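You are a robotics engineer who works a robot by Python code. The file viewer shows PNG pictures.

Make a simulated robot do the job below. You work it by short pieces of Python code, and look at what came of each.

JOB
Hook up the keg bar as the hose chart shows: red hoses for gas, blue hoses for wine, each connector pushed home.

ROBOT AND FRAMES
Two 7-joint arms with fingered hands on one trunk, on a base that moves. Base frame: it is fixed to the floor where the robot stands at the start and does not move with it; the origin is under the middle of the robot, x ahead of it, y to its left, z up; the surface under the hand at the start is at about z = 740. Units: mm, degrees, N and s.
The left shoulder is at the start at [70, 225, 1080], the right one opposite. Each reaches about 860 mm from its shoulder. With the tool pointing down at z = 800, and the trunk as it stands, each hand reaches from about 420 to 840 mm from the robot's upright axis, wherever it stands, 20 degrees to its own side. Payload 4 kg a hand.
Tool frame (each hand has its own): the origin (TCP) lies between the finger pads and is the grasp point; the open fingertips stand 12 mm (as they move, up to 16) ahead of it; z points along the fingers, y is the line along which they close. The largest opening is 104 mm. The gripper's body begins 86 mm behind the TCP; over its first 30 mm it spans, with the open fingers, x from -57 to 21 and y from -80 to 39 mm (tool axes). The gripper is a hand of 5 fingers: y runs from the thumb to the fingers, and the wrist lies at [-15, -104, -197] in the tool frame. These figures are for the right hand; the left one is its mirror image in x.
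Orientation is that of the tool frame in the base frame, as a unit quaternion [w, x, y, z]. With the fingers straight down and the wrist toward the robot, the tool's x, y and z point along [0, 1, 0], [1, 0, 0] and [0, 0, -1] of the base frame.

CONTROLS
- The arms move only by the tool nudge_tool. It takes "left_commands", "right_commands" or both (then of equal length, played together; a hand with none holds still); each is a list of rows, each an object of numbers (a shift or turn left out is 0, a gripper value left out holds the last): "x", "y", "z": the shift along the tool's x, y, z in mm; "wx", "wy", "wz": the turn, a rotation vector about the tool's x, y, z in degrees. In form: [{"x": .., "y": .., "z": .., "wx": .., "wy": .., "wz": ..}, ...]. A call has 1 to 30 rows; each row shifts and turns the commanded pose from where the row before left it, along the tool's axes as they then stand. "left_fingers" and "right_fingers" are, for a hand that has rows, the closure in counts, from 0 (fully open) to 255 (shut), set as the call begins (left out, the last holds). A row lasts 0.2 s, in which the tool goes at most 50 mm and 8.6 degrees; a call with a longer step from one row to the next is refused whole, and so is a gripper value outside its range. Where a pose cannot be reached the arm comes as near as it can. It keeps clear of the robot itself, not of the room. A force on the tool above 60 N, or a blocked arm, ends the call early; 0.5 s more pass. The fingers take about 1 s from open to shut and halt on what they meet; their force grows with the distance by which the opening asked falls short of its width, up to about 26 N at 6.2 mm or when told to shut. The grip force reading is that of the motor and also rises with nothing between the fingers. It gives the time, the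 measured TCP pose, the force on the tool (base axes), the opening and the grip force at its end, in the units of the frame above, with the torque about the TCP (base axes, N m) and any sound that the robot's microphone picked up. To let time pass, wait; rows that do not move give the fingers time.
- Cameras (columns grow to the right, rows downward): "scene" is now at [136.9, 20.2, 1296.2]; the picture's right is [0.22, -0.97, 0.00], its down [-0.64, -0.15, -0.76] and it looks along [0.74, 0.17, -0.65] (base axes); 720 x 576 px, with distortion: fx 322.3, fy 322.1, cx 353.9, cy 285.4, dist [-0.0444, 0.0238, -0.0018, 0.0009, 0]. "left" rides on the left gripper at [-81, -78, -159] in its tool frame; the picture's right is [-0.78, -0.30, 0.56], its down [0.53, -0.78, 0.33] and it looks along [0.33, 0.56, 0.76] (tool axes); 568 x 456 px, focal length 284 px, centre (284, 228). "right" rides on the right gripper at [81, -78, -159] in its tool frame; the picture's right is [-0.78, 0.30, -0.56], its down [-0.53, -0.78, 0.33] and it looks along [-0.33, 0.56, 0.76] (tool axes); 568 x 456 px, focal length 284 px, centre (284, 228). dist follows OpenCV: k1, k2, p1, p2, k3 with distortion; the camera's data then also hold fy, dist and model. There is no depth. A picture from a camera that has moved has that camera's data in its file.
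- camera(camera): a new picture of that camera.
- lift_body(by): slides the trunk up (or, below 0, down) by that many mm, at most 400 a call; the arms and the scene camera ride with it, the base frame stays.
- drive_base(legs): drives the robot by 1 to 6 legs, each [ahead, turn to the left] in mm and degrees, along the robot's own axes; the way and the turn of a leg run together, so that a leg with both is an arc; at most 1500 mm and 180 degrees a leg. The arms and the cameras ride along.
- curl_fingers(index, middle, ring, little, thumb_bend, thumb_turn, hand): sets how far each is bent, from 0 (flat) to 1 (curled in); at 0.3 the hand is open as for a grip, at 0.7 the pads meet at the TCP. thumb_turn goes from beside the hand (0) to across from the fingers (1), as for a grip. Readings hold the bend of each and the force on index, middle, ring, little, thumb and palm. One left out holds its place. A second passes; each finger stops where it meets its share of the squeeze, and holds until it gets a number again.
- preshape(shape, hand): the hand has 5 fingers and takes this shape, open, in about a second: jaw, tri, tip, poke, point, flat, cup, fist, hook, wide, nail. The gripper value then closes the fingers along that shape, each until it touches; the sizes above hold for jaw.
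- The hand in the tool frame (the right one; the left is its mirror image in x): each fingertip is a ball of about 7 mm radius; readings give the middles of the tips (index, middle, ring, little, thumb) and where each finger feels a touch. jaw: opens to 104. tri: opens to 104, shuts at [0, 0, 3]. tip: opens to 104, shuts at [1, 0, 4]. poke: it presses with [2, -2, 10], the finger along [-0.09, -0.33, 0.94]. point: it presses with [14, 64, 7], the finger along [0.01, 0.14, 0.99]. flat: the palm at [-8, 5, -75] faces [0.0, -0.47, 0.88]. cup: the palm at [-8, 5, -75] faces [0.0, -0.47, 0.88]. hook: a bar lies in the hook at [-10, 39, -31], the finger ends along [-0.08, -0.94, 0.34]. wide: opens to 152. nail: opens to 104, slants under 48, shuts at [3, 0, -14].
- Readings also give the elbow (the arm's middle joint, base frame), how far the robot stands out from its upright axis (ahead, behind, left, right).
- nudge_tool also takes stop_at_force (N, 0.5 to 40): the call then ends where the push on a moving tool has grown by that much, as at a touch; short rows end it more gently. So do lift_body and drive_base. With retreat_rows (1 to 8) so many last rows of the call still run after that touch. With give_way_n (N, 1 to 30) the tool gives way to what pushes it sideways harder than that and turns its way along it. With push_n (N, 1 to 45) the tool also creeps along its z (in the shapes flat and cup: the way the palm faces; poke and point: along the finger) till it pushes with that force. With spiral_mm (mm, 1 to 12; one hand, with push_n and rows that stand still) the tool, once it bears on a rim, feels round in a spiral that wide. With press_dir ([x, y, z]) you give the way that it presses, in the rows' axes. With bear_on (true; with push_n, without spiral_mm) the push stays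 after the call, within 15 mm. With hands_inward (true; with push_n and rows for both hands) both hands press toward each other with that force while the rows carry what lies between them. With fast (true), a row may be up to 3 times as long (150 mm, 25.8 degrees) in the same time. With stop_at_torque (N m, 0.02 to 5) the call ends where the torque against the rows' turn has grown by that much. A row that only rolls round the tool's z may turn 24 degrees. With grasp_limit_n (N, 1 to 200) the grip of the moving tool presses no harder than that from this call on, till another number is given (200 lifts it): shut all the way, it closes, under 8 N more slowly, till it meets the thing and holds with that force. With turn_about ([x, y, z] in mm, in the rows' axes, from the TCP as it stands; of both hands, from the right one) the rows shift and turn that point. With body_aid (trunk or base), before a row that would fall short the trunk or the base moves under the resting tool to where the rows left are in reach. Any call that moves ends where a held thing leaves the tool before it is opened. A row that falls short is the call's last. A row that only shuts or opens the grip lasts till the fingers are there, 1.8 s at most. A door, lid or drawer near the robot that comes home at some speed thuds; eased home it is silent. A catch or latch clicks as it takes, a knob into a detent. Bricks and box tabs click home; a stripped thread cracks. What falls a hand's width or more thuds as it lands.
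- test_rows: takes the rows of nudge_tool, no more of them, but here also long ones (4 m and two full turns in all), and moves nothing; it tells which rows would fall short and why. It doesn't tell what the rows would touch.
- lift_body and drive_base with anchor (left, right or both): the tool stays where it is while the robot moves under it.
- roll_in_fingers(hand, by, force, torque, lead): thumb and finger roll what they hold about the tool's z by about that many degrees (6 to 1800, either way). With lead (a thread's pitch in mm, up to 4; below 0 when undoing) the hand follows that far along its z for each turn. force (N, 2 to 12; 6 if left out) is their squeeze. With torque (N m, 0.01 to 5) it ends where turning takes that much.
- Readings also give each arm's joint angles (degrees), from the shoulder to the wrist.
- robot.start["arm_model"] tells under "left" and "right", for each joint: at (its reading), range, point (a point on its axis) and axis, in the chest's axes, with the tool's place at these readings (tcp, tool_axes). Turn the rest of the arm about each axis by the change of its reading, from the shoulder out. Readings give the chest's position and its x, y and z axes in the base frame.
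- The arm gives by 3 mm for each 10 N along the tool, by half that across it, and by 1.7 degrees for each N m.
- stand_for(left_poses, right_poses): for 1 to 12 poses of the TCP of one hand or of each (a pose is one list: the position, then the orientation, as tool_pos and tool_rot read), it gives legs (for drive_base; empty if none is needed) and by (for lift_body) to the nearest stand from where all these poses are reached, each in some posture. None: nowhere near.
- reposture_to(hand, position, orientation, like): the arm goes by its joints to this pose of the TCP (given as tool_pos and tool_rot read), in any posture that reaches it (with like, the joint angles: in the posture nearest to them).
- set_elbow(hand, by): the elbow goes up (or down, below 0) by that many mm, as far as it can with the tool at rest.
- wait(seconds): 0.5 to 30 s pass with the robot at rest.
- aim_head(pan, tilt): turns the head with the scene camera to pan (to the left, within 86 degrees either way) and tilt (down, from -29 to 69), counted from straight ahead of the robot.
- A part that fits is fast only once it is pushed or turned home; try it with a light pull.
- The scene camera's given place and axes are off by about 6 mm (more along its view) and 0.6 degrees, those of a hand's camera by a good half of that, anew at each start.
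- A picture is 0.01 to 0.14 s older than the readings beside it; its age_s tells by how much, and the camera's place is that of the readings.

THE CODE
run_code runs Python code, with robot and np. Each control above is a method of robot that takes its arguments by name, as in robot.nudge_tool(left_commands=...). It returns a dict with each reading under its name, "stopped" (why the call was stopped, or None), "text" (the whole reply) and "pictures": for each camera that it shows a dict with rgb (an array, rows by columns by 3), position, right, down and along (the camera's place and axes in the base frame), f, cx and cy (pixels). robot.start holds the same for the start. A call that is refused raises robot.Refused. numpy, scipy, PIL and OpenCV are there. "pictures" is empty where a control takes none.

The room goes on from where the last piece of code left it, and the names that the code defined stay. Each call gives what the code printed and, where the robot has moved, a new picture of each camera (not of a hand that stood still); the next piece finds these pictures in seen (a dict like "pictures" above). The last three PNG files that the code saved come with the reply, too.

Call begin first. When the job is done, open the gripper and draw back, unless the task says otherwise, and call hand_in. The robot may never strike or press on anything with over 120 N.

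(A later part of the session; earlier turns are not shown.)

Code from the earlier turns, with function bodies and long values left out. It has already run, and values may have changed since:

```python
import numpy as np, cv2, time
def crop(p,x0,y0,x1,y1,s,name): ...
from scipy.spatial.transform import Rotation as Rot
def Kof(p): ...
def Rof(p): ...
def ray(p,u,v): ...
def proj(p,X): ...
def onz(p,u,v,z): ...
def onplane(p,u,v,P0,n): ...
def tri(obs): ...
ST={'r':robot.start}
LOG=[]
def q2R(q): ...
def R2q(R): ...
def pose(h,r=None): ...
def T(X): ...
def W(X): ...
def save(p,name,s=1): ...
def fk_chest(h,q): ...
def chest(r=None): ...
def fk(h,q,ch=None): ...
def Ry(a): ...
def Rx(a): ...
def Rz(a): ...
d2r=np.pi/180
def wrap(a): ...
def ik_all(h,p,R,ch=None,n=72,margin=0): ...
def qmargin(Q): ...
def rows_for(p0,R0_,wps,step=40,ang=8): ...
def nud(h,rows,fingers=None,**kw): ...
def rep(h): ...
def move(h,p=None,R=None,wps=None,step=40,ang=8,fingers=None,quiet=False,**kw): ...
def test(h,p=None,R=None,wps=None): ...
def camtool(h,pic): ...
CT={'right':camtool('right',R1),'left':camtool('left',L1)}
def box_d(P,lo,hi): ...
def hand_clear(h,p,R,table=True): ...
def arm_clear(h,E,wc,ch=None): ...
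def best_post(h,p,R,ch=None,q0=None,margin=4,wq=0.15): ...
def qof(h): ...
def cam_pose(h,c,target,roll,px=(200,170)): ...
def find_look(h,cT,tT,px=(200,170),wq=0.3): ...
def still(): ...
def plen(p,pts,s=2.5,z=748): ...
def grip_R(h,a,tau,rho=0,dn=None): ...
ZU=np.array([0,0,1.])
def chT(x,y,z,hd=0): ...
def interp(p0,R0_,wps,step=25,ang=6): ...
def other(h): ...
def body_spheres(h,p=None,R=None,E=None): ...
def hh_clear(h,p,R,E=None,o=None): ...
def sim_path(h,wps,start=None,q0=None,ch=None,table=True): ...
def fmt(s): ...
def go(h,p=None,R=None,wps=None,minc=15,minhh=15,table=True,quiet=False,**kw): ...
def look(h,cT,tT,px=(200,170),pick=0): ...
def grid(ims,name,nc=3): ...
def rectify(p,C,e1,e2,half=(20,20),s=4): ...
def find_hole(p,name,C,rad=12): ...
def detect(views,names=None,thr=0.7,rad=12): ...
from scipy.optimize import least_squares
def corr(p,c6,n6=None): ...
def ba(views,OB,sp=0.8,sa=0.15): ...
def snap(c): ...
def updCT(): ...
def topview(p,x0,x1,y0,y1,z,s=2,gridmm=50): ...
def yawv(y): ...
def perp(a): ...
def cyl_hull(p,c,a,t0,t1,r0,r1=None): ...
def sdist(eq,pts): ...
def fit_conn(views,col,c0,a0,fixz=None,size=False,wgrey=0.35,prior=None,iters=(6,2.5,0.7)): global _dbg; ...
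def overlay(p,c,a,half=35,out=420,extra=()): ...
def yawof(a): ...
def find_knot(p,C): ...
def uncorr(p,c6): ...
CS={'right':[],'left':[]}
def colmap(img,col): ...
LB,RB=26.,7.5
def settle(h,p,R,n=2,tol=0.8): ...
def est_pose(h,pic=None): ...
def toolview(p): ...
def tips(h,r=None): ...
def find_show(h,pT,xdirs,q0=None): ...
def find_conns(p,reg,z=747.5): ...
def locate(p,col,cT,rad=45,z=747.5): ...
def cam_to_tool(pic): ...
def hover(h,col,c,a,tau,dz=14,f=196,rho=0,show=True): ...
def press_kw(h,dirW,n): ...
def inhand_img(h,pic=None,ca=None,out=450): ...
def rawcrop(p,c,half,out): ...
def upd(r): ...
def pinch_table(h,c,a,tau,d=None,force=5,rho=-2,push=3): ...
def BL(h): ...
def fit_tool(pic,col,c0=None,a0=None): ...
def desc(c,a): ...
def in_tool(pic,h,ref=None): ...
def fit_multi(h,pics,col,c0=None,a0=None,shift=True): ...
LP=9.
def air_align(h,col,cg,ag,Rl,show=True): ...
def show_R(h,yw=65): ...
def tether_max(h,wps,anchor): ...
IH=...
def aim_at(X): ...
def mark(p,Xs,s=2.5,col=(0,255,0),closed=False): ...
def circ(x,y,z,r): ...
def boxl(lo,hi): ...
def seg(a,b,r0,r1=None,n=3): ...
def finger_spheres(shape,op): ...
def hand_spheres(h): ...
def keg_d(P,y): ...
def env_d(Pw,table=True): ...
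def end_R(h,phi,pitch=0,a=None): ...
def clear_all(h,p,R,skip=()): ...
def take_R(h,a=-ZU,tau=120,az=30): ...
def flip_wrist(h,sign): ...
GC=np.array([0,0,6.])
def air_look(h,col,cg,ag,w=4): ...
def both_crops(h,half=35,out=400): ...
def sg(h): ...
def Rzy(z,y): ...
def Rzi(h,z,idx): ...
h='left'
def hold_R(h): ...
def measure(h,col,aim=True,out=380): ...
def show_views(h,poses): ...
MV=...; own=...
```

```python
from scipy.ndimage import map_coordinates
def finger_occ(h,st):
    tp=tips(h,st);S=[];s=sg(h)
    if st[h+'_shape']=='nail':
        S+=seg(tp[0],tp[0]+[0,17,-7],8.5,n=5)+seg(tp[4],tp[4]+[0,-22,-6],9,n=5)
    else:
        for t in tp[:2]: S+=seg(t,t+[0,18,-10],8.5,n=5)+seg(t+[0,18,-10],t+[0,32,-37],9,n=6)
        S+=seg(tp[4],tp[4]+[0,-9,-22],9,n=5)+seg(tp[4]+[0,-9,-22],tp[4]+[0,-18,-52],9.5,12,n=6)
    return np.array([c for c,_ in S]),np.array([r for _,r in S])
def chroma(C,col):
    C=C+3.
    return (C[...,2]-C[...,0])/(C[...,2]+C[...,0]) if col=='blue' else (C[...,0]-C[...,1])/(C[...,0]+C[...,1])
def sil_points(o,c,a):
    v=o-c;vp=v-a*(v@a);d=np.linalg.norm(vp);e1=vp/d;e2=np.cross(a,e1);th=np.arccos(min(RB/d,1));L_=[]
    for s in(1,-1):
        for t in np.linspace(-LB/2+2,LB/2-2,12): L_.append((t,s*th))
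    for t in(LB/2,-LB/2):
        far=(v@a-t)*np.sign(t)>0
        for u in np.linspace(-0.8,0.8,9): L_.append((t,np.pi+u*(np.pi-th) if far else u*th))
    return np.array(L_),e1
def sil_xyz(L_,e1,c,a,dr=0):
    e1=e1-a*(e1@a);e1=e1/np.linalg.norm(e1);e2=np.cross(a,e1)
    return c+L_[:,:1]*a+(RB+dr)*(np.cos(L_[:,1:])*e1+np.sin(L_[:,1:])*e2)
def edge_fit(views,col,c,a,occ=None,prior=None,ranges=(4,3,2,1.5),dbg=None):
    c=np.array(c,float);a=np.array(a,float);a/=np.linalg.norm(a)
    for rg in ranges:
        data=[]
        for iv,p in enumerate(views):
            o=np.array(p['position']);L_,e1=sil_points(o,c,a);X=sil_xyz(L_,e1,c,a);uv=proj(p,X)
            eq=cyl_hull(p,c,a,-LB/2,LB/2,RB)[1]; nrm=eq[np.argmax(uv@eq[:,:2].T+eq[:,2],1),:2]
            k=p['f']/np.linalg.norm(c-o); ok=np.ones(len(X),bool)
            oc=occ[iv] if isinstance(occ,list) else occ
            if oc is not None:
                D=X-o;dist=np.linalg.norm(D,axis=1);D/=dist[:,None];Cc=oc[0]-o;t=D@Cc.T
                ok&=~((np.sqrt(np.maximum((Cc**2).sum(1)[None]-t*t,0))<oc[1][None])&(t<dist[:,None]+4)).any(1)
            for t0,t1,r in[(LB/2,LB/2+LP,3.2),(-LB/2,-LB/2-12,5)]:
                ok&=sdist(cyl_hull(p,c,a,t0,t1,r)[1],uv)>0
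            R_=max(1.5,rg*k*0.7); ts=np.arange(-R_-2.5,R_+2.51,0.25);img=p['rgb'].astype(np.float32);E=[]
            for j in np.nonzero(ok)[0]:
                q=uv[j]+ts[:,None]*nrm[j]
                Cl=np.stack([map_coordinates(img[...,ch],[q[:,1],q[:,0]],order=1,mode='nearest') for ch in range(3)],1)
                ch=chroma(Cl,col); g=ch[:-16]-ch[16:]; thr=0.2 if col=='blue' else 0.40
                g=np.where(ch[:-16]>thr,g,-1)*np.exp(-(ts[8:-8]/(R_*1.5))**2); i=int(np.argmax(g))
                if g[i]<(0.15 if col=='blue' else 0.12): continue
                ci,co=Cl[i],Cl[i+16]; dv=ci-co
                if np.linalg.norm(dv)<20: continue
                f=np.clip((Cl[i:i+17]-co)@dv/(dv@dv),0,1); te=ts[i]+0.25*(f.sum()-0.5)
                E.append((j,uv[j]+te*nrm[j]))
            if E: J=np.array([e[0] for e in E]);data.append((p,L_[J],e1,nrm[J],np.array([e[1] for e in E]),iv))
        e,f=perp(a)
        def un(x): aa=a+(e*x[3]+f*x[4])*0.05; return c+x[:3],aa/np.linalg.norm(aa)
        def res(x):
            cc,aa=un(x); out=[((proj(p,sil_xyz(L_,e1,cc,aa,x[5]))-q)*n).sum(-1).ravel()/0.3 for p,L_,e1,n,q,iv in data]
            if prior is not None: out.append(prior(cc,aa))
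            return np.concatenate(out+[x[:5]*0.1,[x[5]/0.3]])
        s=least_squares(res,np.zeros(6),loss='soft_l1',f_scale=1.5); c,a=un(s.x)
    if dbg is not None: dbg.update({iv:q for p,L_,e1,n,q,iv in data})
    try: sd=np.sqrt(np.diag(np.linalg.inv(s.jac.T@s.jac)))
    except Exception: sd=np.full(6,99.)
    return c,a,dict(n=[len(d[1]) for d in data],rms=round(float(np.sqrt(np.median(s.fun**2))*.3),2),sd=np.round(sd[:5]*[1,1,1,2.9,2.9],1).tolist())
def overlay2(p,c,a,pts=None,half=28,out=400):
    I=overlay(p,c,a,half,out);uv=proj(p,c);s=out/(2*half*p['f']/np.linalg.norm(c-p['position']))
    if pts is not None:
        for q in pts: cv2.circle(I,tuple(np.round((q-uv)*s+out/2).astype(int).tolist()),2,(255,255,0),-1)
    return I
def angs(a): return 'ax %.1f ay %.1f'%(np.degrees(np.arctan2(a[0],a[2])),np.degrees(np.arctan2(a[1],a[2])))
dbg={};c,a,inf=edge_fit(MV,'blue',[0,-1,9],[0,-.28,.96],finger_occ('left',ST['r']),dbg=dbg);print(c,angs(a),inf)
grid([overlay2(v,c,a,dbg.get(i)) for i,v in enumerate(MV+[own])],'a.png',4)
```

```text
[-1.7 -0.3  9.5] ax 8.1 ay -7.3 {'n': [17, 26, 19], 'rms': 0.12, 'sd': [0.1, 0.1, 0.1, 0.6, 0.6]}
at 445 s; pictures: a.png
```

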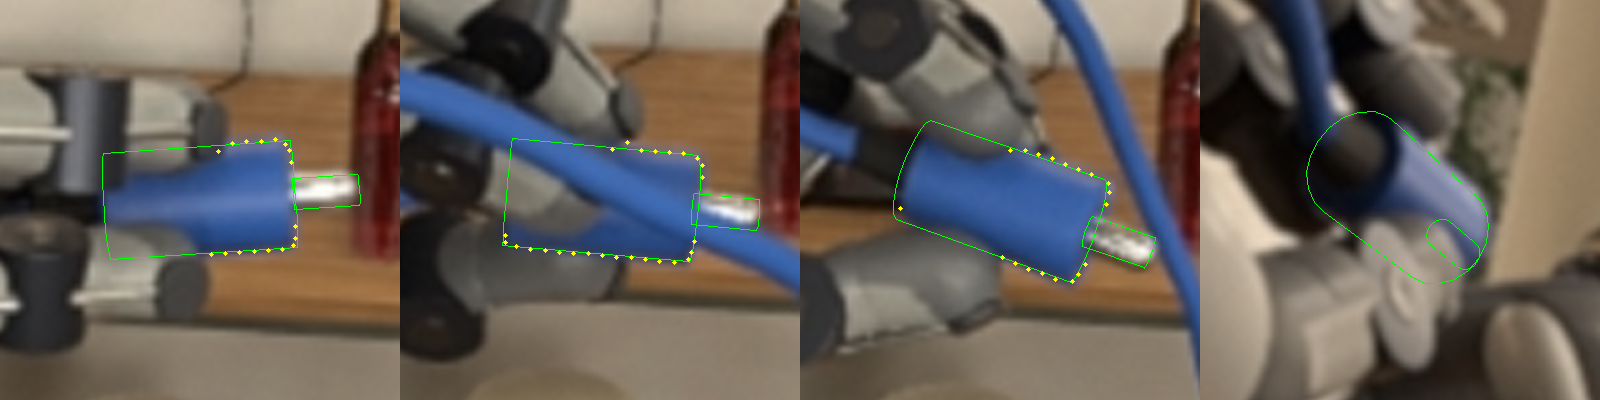

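```python
IH['left']=(c,a)
go('left',wps=[(W([480,30,1570]),Rzi('left',W([0,-1,0]),W([-1,0,-.8]))),(W([490,0,1620]),hold_R('left'))],step=25,ang=7)
Rr_=grip_R('right',-ZU,5,0,dn=yawv(95))
go('right',wps=[(W([500,-190,1400]),show_R('right')),(W([470,-80,1240]),grip_R('right',yawv(0)*.7-ZU*.7,15,0,dn=yawv(110)-ZU*.5)),(W([460,20,1180]),Rr_)],step=25,ang=7)
go('left',W([490,-40,1700]),step=15)
upd(robot.aim_head(pan=0,tilt=30))
```

```text
left T [ 491.4   -0.4 1620.3] F [ 0.5 -0.2 -0.7] gap 4.4 ff [9.1, 7.1, 0.1, 0.0, 11.9, 0.0] q [72, 15, -13, 108, 116, -75, -97] elbT [ 476.7  308.9 1336.6]
right T [ 461.6   22.3 1179.5] F [-0.4 -0.1 -0.6] gap 8.9 ff [8.0, 0.0, 0.1, 0.0, 7.8, 0.0] q [58, 38, -83, 94, -27, 74, -7] elbT [ 405.1 -409.4 1277.7]
left T [ 490.3  -40.4 1699.3] F [0.2 0.3 0.1] gap 4.3 ff [9.3, 7.1, 0.0, 0.0, 11.9, 0.1] q [87, 12, -20, 97, 116, -70, -95] elbT [ 492.1  288.9 1422. ]
at 459 s; pictures: scene, right, left
```

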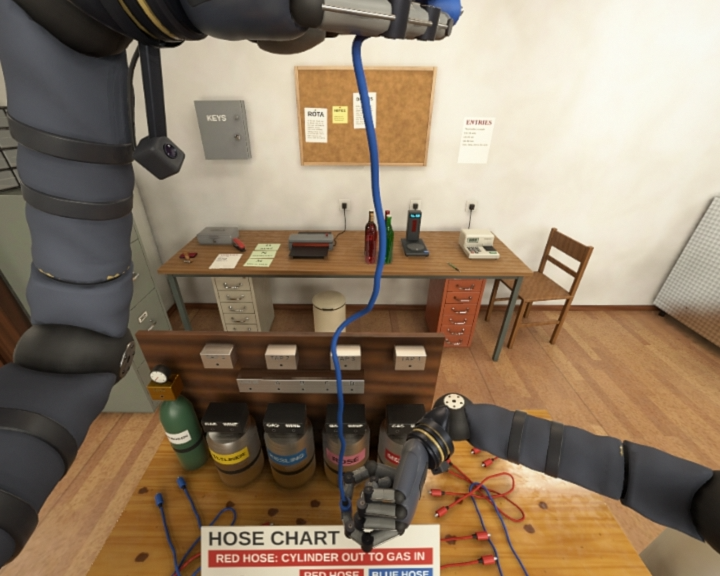

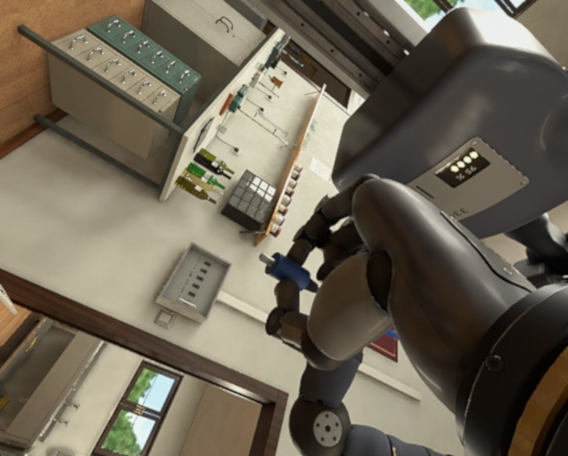

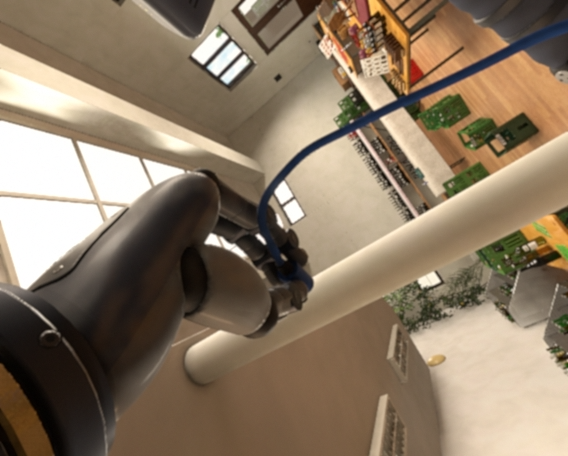

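```python
print(tips('left')[[0,1,4]].tolist())
q0=snap('left')
nud('left',[{}]*3,fingers=255,grasp_limit_n=6); rep('left'); print(tips('left')[[0,1,4]].tolist())
aim_at(pose('left')[0]); still(); q1=snap('left'); s1=in_tool(snap('scene'),'left',q1)
upd(robot.wait(seconds=15)); rep('left'); print(tips('left')[[0,1,4]].tolist()); q2=snap('left'); s2=in_tool(snap('scene'),'left',q2)
grid([overlay(v,*IH['left'],28,400) for v in(toolview(q0),toolview(q1),toolview(q2),s1,s2)],'a.png',3)
```

```text
[[-9.2, 11.3, 4.7], [10.1, 5.6, 4.3], [0.2, -11.2, 2.2]]
left T [ 490.4  -40.2 1699.2] F [-0.8 -0.4 -0.8] gap 3.0 ff [7.1, 8.3, 0.0, 0.1, 6.4, 0.1] q [87, 12, -20, 97, 116, -70, -95] elbT [ 492.1  288.9 1422. ]
[[-10.2, 11.0, 4.4], [9.2, 5.7, 4.1], [-0.8, -11.5, 2.7]]
left T [ 490.3  -40.2 1699.2] F [-0.3  0.5  1.5] gap 2.6 ff [5.4, 4.7, 0.0, 0.1, 6.0, 0.0] q [87, 12, -20, 97, 116, -70, -95] elbT [ 492.1  288.9 1422. ]
[[-10.2, 11.0, 4.4], [9.1, 5.1, 4.0], [-0.8, -11.5, 2.7]]
at 477 s; pictures: scene, a.png
```

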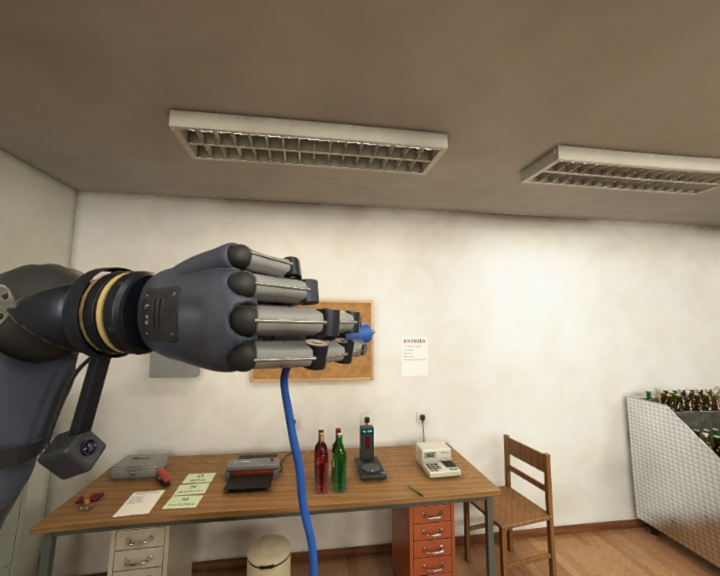

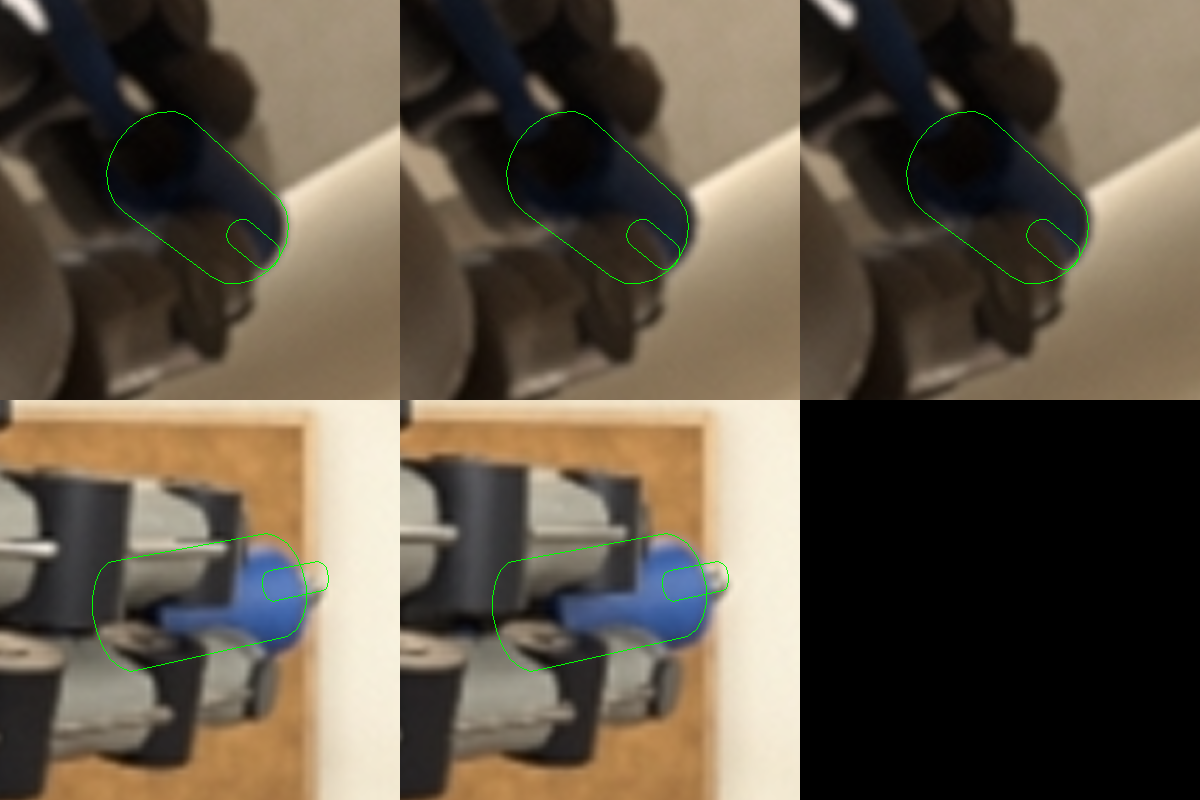

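```python
upd(robot.aim_head(pan=0,tilt=55))
nud('right',[{}]*5,fingers=150)
p,R=pose('right'); go('right',p+W([0,-90,-10]),step=10)
upd(robot.preshape(shape='tri',hand='right')); upd(robot.wait(seconds=1.5))
pr=snap('right');ps=snap('scene'); rep('left')
```

```text
right T [ 460.7  -68.  1171.3] F [-0.2 -0.1  0.1] gap 43.6 ff [0.0, 0.0, 0.0, 0.1, 0.0, 0.1] q [56, 49, -82, 94, -26, 84, -12] elbT [ 365.5 -457.5 1293.6]
left T [ 490.4  -40.3 1699.2] F [0.4 0.7 0.1] gap 2.6 ff [5.6, 4.0, 0.1, 0.1, 5.9, 0.0] q [87, 12, -20, 97, 116, -70, -95] elbT [ 492.1  288.9 1422. ]
at 487 s; pictures: scene, right
```

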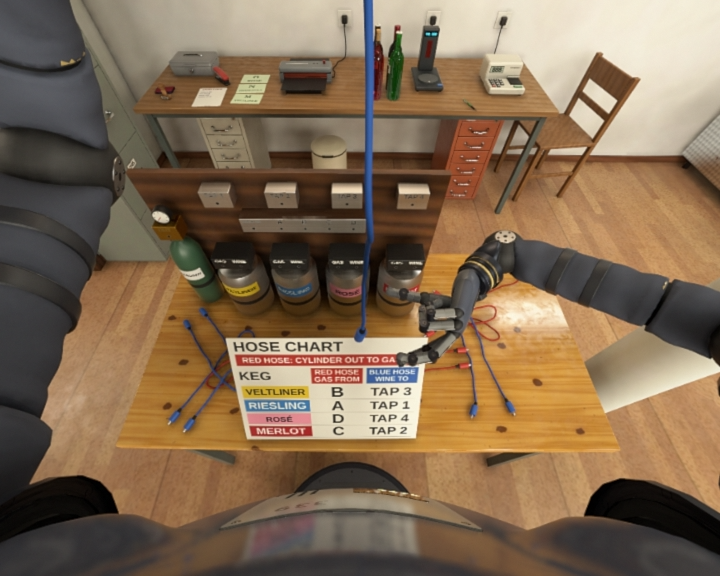

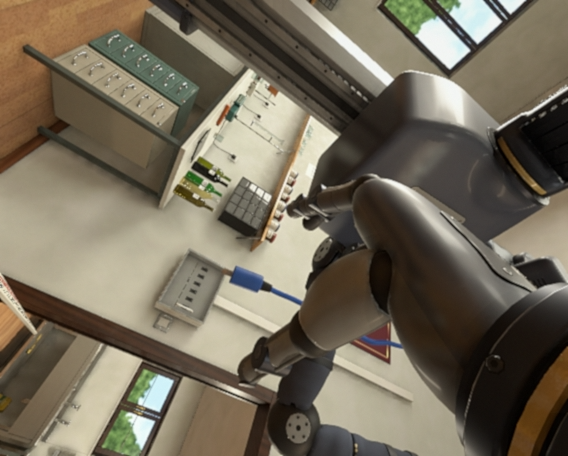

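```python
X_,e=tri([(pr,247,279),(ps,360,335)]);print(T(X_),e)
cg,ag,e=fit_conn([pr,ps],'blue',X_,-ZU,prior=lambda c,a:(a+ZU)*5)
dbg={};cg,ag,inf=edge_fit([pr,ps],'blue',cg,ag,dbg=dbg,ranges=(2,1.5));print(T(cg),np.round(T(ag),2).tolist(),inf)
ims=[overlay2(v,cg,ag,dbg.get(i)) for i,v in enumerate([pr,ps])]
go('right',wps=[(pose('right')[0]+W([0,-160,70]),pose('right')[1]),(W([500,-400,1350]),grip_R('right',yawv(90),10,40))],fingers=165)
flip_wrist('right',-1)
def air_look(h,col,cg,ag):
    still();pic=snap(h);ps=snap('scene');a0=ag.copy();z0=cg[2];dbg={}
    pc_,Rc=cam_to_tool(pic);oc=finger_occ(h,pic['st']);oc=(pc_+oc[0]@Rc.T,oc[1])
    cg,ag,inf=edge_fit([pic,ps],col,cg,ag,occ=oc,prior=lambda c,a:np.r_[(a-a0)*20,(c[2]-z0)*1.5],dbg=dbg)
    ct=Rc.T@(cg-pc_); att=Rc.T@ag
    print('conn',T(cg),'in tool',ct,angs(att),inf,'gap',ST['r'][h+'_finger_gap'])
    return cg,ag,cg-(pc_+Rc@GC),[overlay2(v,cg,ag,dbg.get(i)) for i,v in enumerate([pic,ps])]
GC=np.array([0,0,5.])
Rr_=take_R('right',a=ag,tau=115,az=0); pl=cg-Rr_@GC
go('right',wps=[(W([520,-200,1250]),take_R('right',az=-20)),(pl+W([55,-20,20]),Rr_),(pl+W([20,0,0]),Rr_)],fingers=165)
cg,ag,d,ims2=air_look('right','blue',cg,ag)
move('right',pose('right')[0]+d,step=6)
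cg,ag,d,ims3=air_look('right','blue',cg,ag);print(d);grid(ims+ims2+ims3,'a.png',4);rep('left')
```

```text
[ 445.8  -11.  1160.6] [0.9 0.9]
[ 447.   -11.2 1160. ] [0.04, 0.19, -0.98] {'n': [29, 37], 'rms': 0.14, 'sd': [0.1, 0.1, 0.2, 0.8, 0.8]}
right T [ 501.4 -399.8 1347.5] F [-0.9  0.3  0.2] gap 36.5 ff [0.0, 0.1, 0.0, 0.0, 0.0, 0.1] q [135, 74, -119, 96, -68, 102, -151] elbT [ 252.9 -535.7 1487.6]
flip to [ 134.6   73.9 -119.2   95.7  111.6 -102.2   28.7] clear 198.61440502205176 273.4861404781163
right T [ 501.3 -399.3 1347.4] F [ 0.4 -0.8  0.6] gap 36.5 ff [0.1, 0.0, 0.0, 0.0, 0.0, 0.0] q [132, 74, -116, 96, 111, -103, 29] elbT [ 254.7 -533.5 1481. ]
right T [ 468.6  -13.2 1164. ] F [0.1 1.1 1. ] gap 36.5 ff [0.0, 0.1, 0.1, 0.0, 0.0, 0.0] q [86, 40, -104, 108, 133, -45, -43] elbT [ 432.1 -421.4 1398.2]
conn [ 446.7  -10.8 1162.2] in tool [19.8  0.8 11. ] ax -24.5 ay 1.6 {'n': [37, 36], 'rms': 0.17, 'sd': [0.1, 0.1, 0.3, 0.6, 0.4]} gap 36.5
right T [ 448.5  -12.5 1165. ] F [0.  0.  0.2] gap 36.5 ff [0.0, 0.0, 0.1, 0.0, 0.0, 0.1] q [87, 41, -106, 112, 132, -42, -41] elbT [ 432.9 -425.7 1403.4]
conn [ 446.   -10.7 1164.2] in tool [0.5 0.4 5.2] ax -25.3 ay 1.8 {'n': [37, 36], 'rms': 0.14, 'sd': [0.0, 0.1, 0.3, 0.5, 0.3]} gap 36.5
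[-0.6  0.3  0.1]
left T [ 490.8  -39.9 1699. ] F [ 0.7  0.9 -0.6] gap 2.6 ff [5.3, 4.6, 0.0, 0.0, 6.1, 0.0] q [87, 13, -21, 98, 117, -69, -95] elbT [ 490.3  291.  1427.7]
at 506 s; pictures: scene, right, a.png
```

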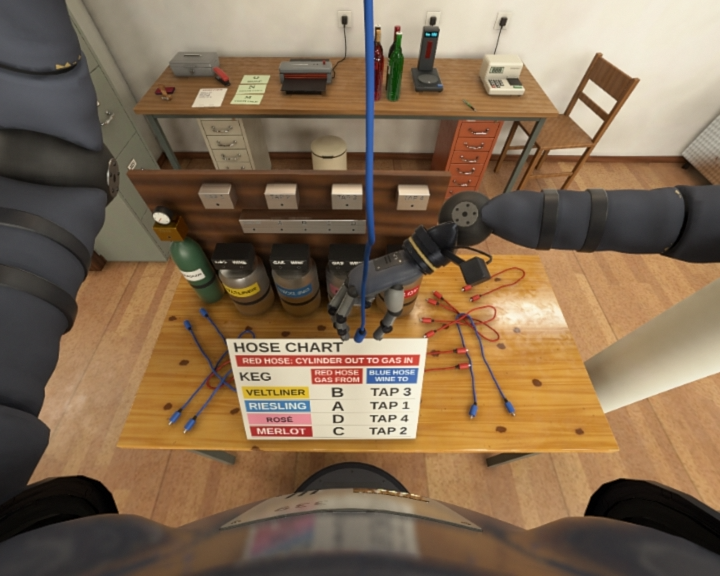

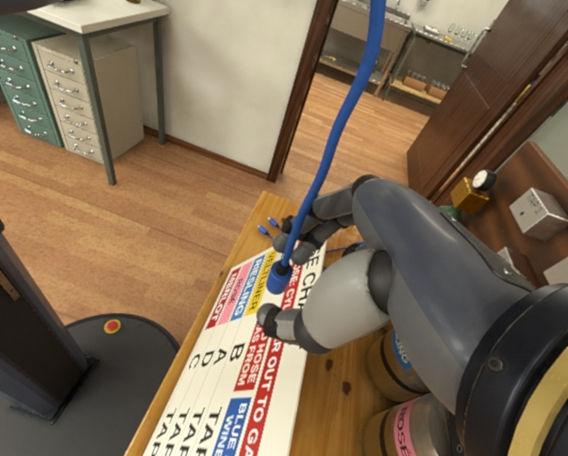

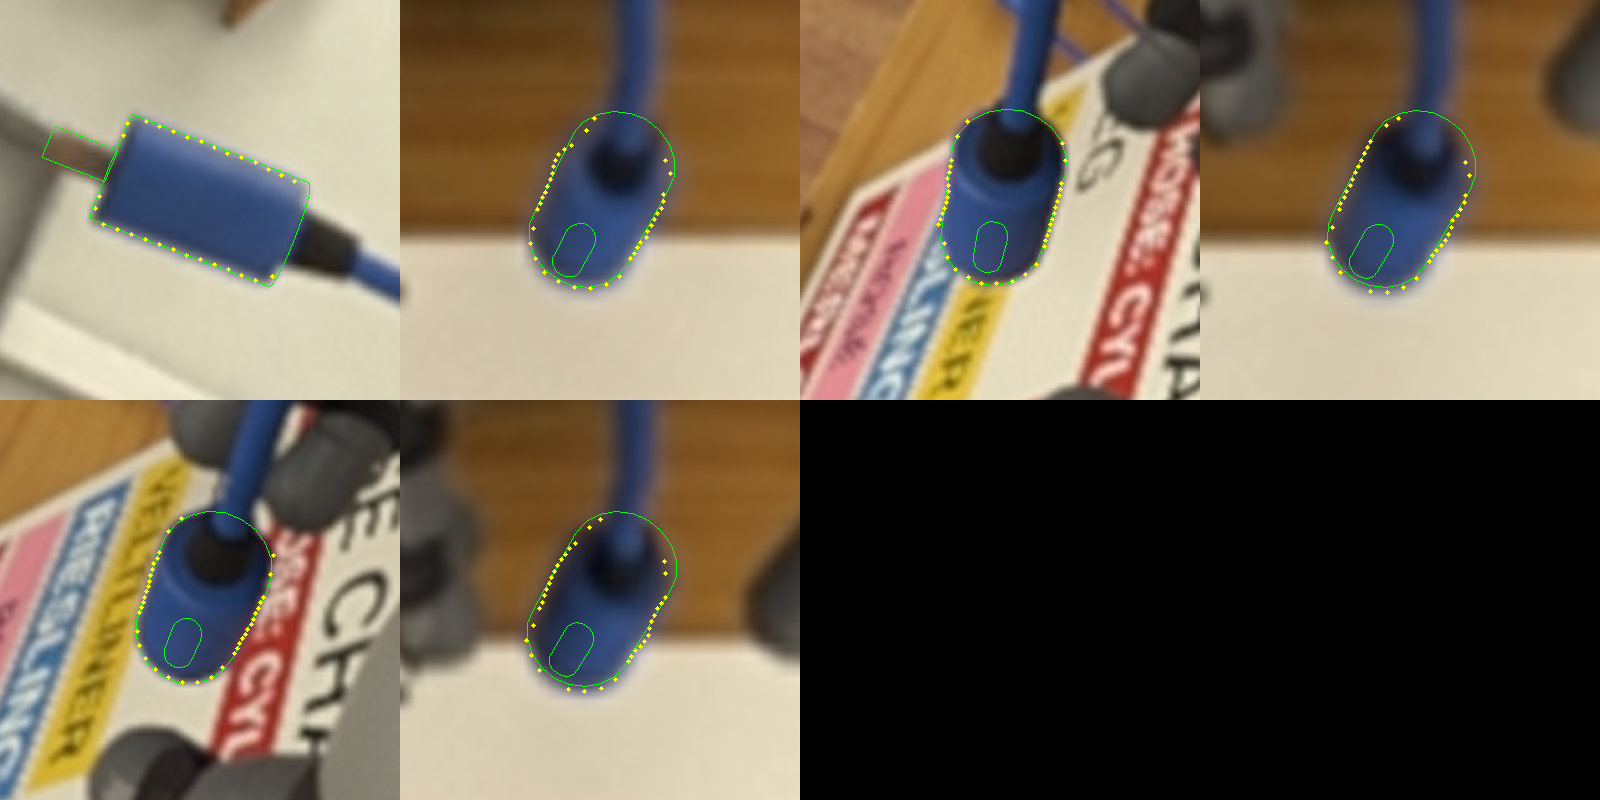

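```python
for h in('right','left'):
    D=[];F=[]
    for q in [q for q in LOG if q['cam']==h][-60:]:
        if q['st']['t']<97: continue
        p,R=pose(h,q['st']);pc_,Rc=cam_to_tool(q);pf,Rf,_=fk(h,q['st'][h+'_joint angles'],chest(q['st']))
        D.append(np.r_[R.T@(pc_-p),Rot.from_matrix(R.T@Rc).as_rotvec()/d2r]);F.append(np.r_[pf-p,Rot.from_matrix(R.T@Rf).as_rotvec()/d2r])
    D=np.array(D);F=np.array(F);print(h,len(D),'cam mean',np.round(D.mean(0),2).tolist(),'sd',np.round(D.std(0),2).tolist());print('  fk mean',np.round(F.mean(0),2).tolist(),'sd',np.round(F.std(0),2).tolist()); print(D[-3:]);print(F[-3:])
rep('right')
```

```text
right 33 cam mean [0.65, -0.29, -0.3, -0.0, 0.02, 0.0] sd [0.95, 0.9, 0.77, 0.06, 0.08, 0.06]
  fk mean [-0.22, -0.52, 0.05, -0.04, 0.02, -0.02] sd [0.73, 0.8, 0.68, 0.06, 0.08, 0.05]
[[ 2.3 -0.9  2.4 -0.   0.1  0.1]
 [-0.8  1.2 -0.2 -0.  -0.1  0.1]
 [ 0.2  0.7 -1.7  0.   0.   0. ]]
[[ 0.7  0.7 -2.4 -0.   0.1  0. ]
 [-0.   1.2  1.4  0.   0.   0.1]
 [ 0.2 -0.9  0.7 -0.  -0.1  0. ]]
left 23 cam mean [0.99, 1.14, 0.5, 0.06, -0.01, -0.0] sd [0.88, 0.94, 0.65, 0.05, 0.08, 0.06]
  fk mean [-0.59, -0.83, -0.22, -0.01, 0.02, 0.03] sd [0.73, 0.58, 0.85, 0.08, 0.07, 0.06]
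[[ 1.3  2.1  0.8  0.1  0.   0. ]
 [ 1.3  2.1  0.7  0.1  0.1 -0.1]
 [ 1.3  2.1  0.7  0.1  0.1 -0.1]]
[[-0.  -0.5 -0.1  0.   0.   0.1]
 [-0.  -0.5 -0.1  0.   0.1 -0. ]
 [ 0.1 -0.5 -0.   0.1  0.1  0.1]]
right T [ 448.1  -12.4 1166.9] F [0.3 0.5 0.3] gap 36.5 ff [0.0, 0.0, 0.0, 0.0, 0.0, 0.0] q [87, 41, -106, 112, 132, -42, -41] elbT [ 432.1 -429.2 1405.6]
at 506 s; pictures: none, as the robot has not moved
```

```python
FKO={}
for h in('right','left'):
    seen_=set();F=[]
    for q in [q for q in LOG if q['cam']==h and q['st']['t']>=97]:
        key=tuple(np.round(np.array(q['st'][h+'_tool_pos'])/1.5))
        if key in seen_: continue
        seen_.add(key); CS[h].append(camtool(h,q))
        p,R=pose(h,q['st']);F.append(fk(h,q['st'][h+'_joint angles'],chest(q['st']))[0]-p)
    FKO[h]=np.mean(F,0)
updCT();print(CT['right'][0],CT['left'][0],len(CS['right']),len(CS['left']),FKO)
def est_pose(h,pic=None):
    r=ST['r'] if pic is None else pic['st']; p,R=pose(h,r); pf,Rf,_=fk(h,r[h+'_joint angles'],chest(r))
    ps=[p,pf-FKO[h]];Rs=[R,Rf];w=[1,0.7]
    if pic is not None and pic['cam']==h:
        pc_,Rc=cam_to_tool(pic); ps.append(pc_);Rs.append(Rc);w.append(1)
    return np.average(ps,0,w),Rot.from_matrix(Rs).mean(w).as_matrix()
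def shift(h,dW,n=None,fingers=None,**kw):
    d=pose(h)[1].T@np.array(dW,float); n=n or max(1,int(np.ceil(np.linalg.norm(d)/10)))
    return nud(h,[dict(x=float(d[0]/n),y=float(d[1]/n),z=float(d[2]/n))]*n,fingers,**kw)
shift('right',[0,0,-2.5],fingers=200)
r=nud('right',[{}]*6,fingers=240,grasp_limit_n=200)
for k in range(4):
    print(ST['r']['t'],ST['r']['right_finger_gap'],ST['r']['right_finger forces'],tips('right')[[0,1,4]].tolist()); upd(robot.wait(seconds=3))
grid(both_crops('right'),'a.png')
```

```text
[  83.2  -83.5 -159.9] [ -79.1  -79.  -156.5] 30 23 {'right': array([-0. , -0.2, -0. ]), 'left': array([-0.5, -0.9, -0.3])}
508.8 10.4 [4.1, 5.8, 0.0, 0.0, 10.5, 0.1] [[9.1, 9.7, 3.7], [-9.5, 11.0, 3.0], [0.3, -11.8, 2.5]]
511.8 10.3 [5.7, 8.0, 0.0, 0.0, 12.7, 0.0] [[8.8, 10.4, 3.5], [-9.5, 11.0, 3.0], [1.2, -11.2, 2.5]]
514.9 9.3 [5.3, 7.1, 0.1, 0.0, 11.2, 0.0] [[9.1, 10.2, 4.2], [-9.5, 11.0, 3.0], [-0.8, -11.3, 2.3]]
517.9 9.3 [5.3, 7.2, 0.1, 0.1, 11.2, 0.0] [[9.1, 10.2, 4.2], [-9.5, 11.0, 3.0], [-0.8, -11.3, 2.3]]
at 521 s; pictures: scene, right, a.png
```

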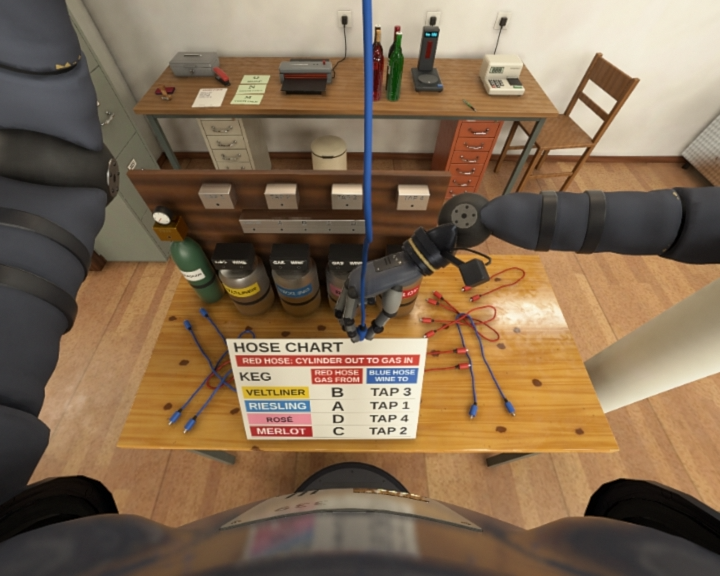

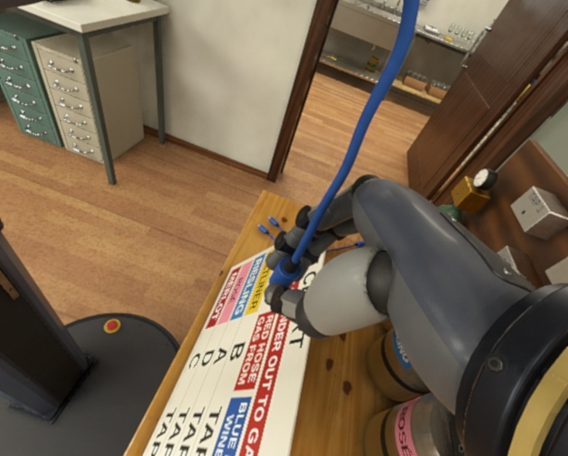

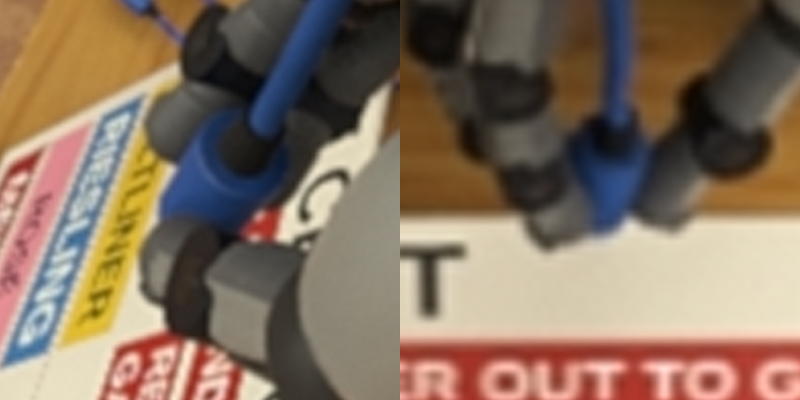

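```python
go('left',W([490,0,1640]),step=25)
go('left',W([540,280,1450]),Rzi('left',W([1,-.6,0]),W([0,.3,-1])),step=25,ang=7)
go('right',wps=[(W([480,-90,1330]),Rzi('right',W([0,.7,-.7]),W([-1,0,-.5])))],step=25,ang=7)
SHOW=[([470,30,1540],[-.3,-1,0],[-.8,0,.5]),([470,30,1540],[-.1,-1,0],[-.3,0,-1])]
def measure(h,col,poses=SHOW):
    MV,own=show_views(h,poses); dbg={}
    c,a=IH[h]; oc=finger_occ(h,ST['r'])
    best=None
    for dz in(0,-4,4):
        d_={};c1,a1,inf=edge_fit(MV+[own],col,c+[0,0,dz],a,oc,dbg=d_)
        sc=sum(inf['n'])/(inf['rms']+0.1)
        if best is None or sc>best[0]: best=(sc,c1,a1,inf,d_)
    _,c,a,inf,dbg=best; IH[h]=(c,a)
    print(h,'t',ST['r']['t'],c,angs(a),inf,'gap',ST['r'][h+'_finger_gap'],ST['r'][h+'_finger forces'],tips(h)[[0,1,4]].tolist())
    return [overlay2(v,c,a,dbg.get(i)) for i,v in enumerate(MV+[own])]
IH['right']=(np.array([0,0,5.]),np.array([-.15,-.1,.98]))
grid(measure('right','blue'),'a.png')
```

```text
left T [ 489.6   -0.7 1640.2] F [-0.   0.4 -0.7] gap 2.6 ff [5.3, 4.4, 0.0, 0.1, 6.1, 0.1] q [76, 18, -16, 107, 119, -71, -97] elbT [ 480.8  320.7 1359.9]
left T [ 540.   281.5 1451.3] F [-0.4 -0.4  0. ] gap 2.4 ff [5.2, 4.4, 0.0, 0.1, 6.0, 0.0] q [26, 41, 30, 120, 115, -89, -123] elbT [ 287.1  449.2 1209.2]
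right T [ 480.5  -91.1 1330.9] F [ 0.7  0.4 -0.7] gap 7.1 ff [3.5, 4.2, 0.0, 0.0, 6.6, 0.0] q [70, 66, -69, 118, 158, -54, -89] elbT [ 317.8 -517.8 1374.6]
right t 537.1 [ 2.  -0.9 -1.2] ax -19.8 ay -5.4 {'n': [18, 4, 12], 'rms': 0.15, 'sd': [0.1, 0.1, 0.1, 0.7, 0.7]} gap 5.8 [1.7, 2.0, 0.0, 0.1, 2.6, 0.0] [[8.6, 10.2, 4.7], [-8.7, 10.6, 4.2], [-0.2, -14.1, 2.8]]
at 537 s; pictures: scene, right, left, a.png
```

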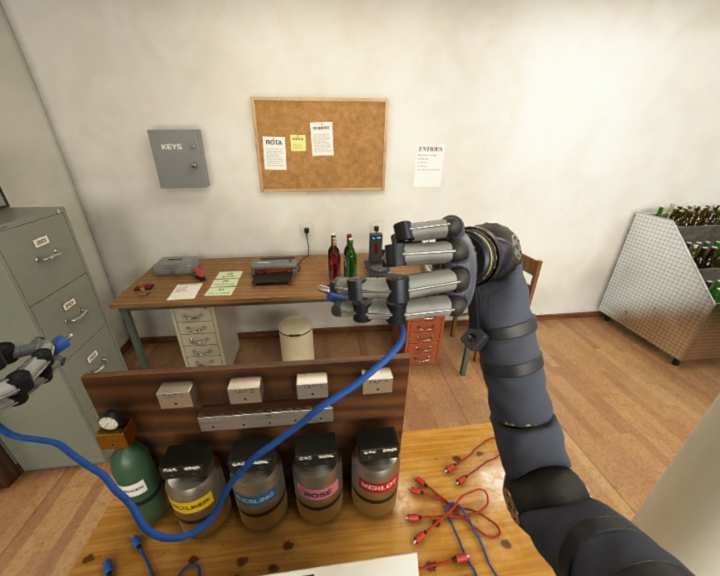

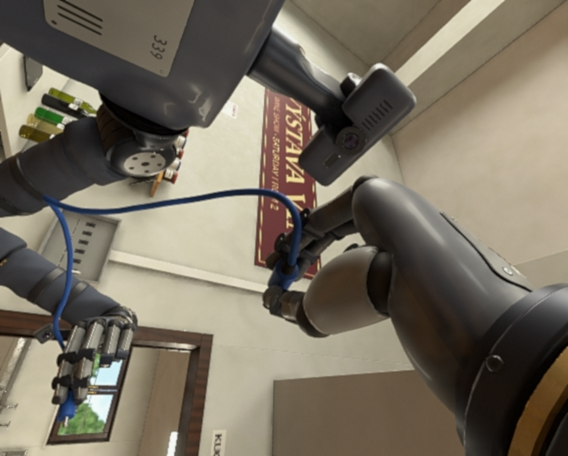

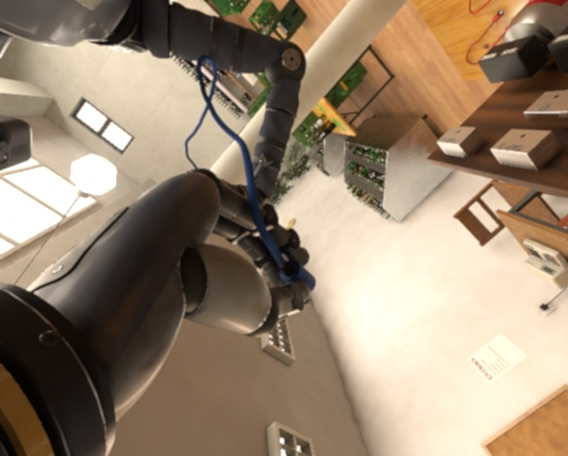

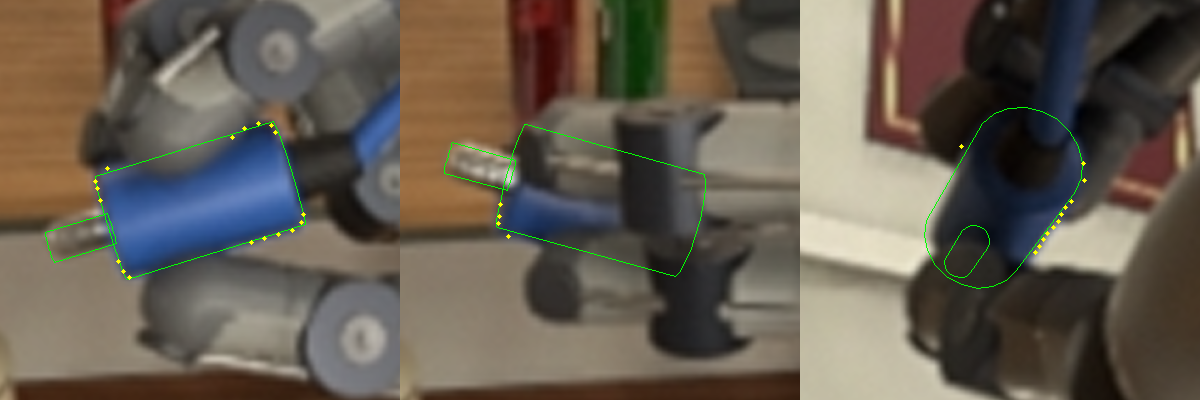

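```python
nud('right',[{}]*2,fingers=255,grasp_limit_n=7)
Rr_=take_R('right',a=-ZU,tau=115,az=0)
go('right',wps=[(W([480,-110,1380]),Rzi('right',W([0,.7,-.7]),W([-1,0,-.5])))],step=25,ang=7)
go('left',wps=[(W([520,120,1560]),hold_R('left')),(W([490,0,1620]),hold_R('left'))],step=25,ang=7)
go('right',W([450,-12,1175]),Rr_,step=25,ang=7)
go('left',W([490,-40,1700]),step=15)
upd(robot.aim_head(pan=0,tilt=55))
nud('right',[{}]*4,fingers=165); upd(robot.wait(seconds=1.5))
p,R=pose('right'); cg=p+R@np.array([2,0,5.]);
pr=snap('right');ps=snap('scene')
```

```text
right T [ 479.4 -111.4 1380.8] F [-0.1  0.4 -0.8] gap 3.7 ff [3.5, 4.4, 0.0, 0.0, 8.0, 0.0] q [40, 45, -14, 116, 132, -77, -55] elbT [ 337.9 -452.  1247.4]
left T [ 491.1    2.7 1621.6] F [0.1 0.2 0.3] gap 2.5 ff [5.2, 4.7, 0.1, 0.1, 6.7, 0.1] q [73, 19, -17, 108, 120, -71, -100] elbT [ 471.6  332.3 1351.3]
right T [ 449.5  -10.7 1175.8] F [ 0.3 -1.2 -0.1] gap 3.4 ff [3.2, 4.5, 0.0, 0.1, 7.7, 0.0] q [52, 31, -57, 111, 97, -82, -12] elbT [ 410.  -377.4 1251.5]
left T [ 489.8  -41.5 1699.1] F [-0.2  0.3 -0.8] gap 2.5 ff [5.7, 5.0, 0.1, 0.1, 6.6, 0.0] q [88, 12, -21, 97, 117, -69, -96] elbT [ 493.5  291.3 1424.5]
at 555 s; pictures: scene, right, left
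```

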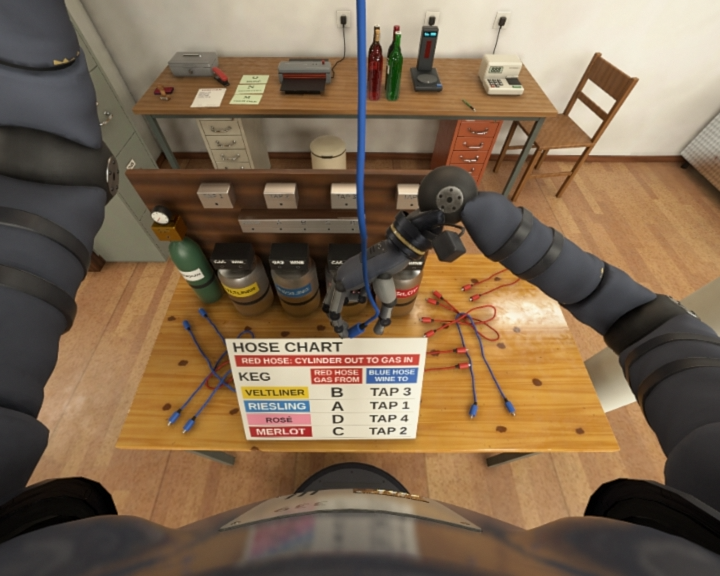

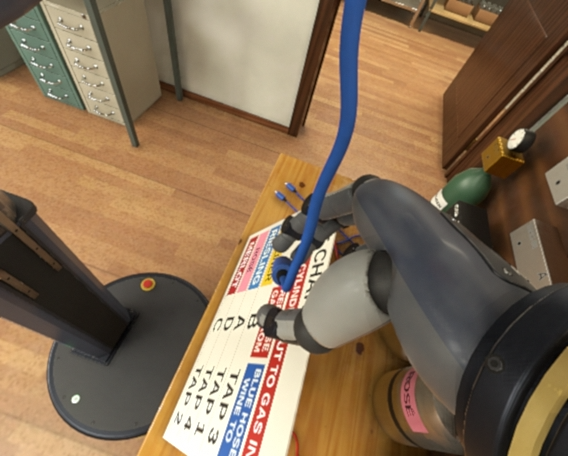

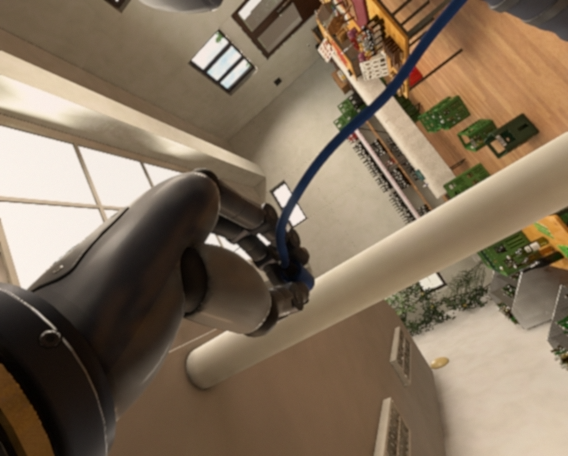

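```python
def hose_pts(c,a,top=None):
    pts=[c+a*20,c,c-a*13,c-a*22];p=pts[-1].copy()
    for s in range(1,60):
        w=min(1,s*5/45); d=(-a)*(1-w)+ZU*w; d/=np.linalg.norm(d); p=p+d*5; pts.append(p.copy())
    return np.array(pts)
def pts_clear(h,p,R,pts,skip_tips=False):
    C,r=hand_spheres(h);C=p+C@R.T
    return (np.linalg.norm(C[:,None]-pts[None],axis=-1)-r[:,None]).min()
def side_look(h,cg,lead=()):
    line=np.array([cg+[0,0,z] for z in range(-30,500,10)]); best=[]
    for az in(60,80,100,120):
      for el in(0,15):
        d=yawv(-az*sg(h))*np.cos(el*d2r)+ZU*np.sin(el*d2r)
        for roll in range(0,360,15):
            p,R=cam_pose(h,cg+d*240,cg,roll,(200,190))
            if pts_clear(h,p,R,line)<35 or hand_clear(h,p,R)[0]<40: continue
            Q,E,wc=ik_all(h,p,R,margin=10,n=36); Q=Q[Q[:,5]<-15]
            if len(Q)==0: continue
            best.append((np.abs(Q-qof(h)).max(1).min()+el,p,R))
    best.sort(key=lambda t:t[0])
    for sc,p,R in best[:12]:
        wps=list(lead)+[(p,R)]; s=sim_path(h,wps)
        if s['fail'] is None and s['jump']<20 and s['hand'][0]>30 and s['hh']>30 and s['self']>20 and min(pts_clear(h,p_,R_,line) for p_,R_ in interp(*(lead[-1] if lead else pose(h)),[(p,R)]))>15:
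            try: go(h,wps=wps,ang=8,quiet=True); still(); return snap(h)
            except RuntimeError as e: print(e)
    raise RuntimeError('no side look')
def blob_dir(views,col,c):
    """try several start directions for a hanging connector"""
    best=None
    for a0 in [-ZU]+[-ZU*0.8+yawv(az)*0.6 for az in range(0,360,90)]:
        try:
            c1,a1,e=fit_conn(views,col,c,a0,prior=lambda c,a:(a+ZU)*1,iters=(4,1.5))
            dbg={};c1,a1,inf=edge_fit(views,col,c1,a1,dbg=dbg,ranges=(2.5,2,1.5))
        except Exception as ex: continue
        if a1[2]>0: a1=-a1
        sc=sum(inf['n'])/(inf['rms']+0.1)
        if best is None or sc>best[0]: best=(sc,c1,a1,inf,dbg)
    return best[1:]
p,R=pose('right'); go('right',p+W([70,0,10]),step=10); go('right',p+W([90,-120,30]))
cg=W([448,-8,1170])
pr=side_look('right',cg);ps=snap('scene'); rep('right')
cg,ag,inf,dbg=blob_dir([pr,ps],'blue',cg);print(T(cg),np.round(T(ag),2).tolist(),inf)
grid([overlay2(v,cg,ag,dbg.get(i),half=45) for i,v in enumerate([pr,ps])],'a.png')
```

```text
right T [ 520.3  -11.8 1185.1] F [-0.3 -0.6 -0.3] gap 35.4 ff [0.0, 0.0, 0.0, 0.0, 0.1, 0.0] q [58, 26, -56, 95, 99, -87, -20] elbT [ 433.5 -349.3 1264.5]
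right T [ 538.2 -132.4 1205.2] F [0.1 0.7 0. ] gap 35.4 ff [0.1, 0.0, 0.0, 0.0, 0.1, 0.0] q [58, 40, -50, 94, 108, -94, -31] elbT [ 401.9 -420.9 1289.5]
right T [ 486.6  -52.  1092.1] F [ 0.1 -0.4 -0.4] gap 35.4 ff [0.1, 0.0, 0.0, 0.1, 0.0, 0.1] q [33, 24, -47, 64, 133, -93, -36] elbT [ 349.3 -344.4 1168.1]
[ 451.2   -3.6 1170.3] [-0.12, 0.71, -0.7] {'n': [34, 34], 'rms': 0.24, 'sd': [0.2, 0.2, 0.1, 0.8, 1.3]}
at 567 s; pictures: scene, right, a.png
```

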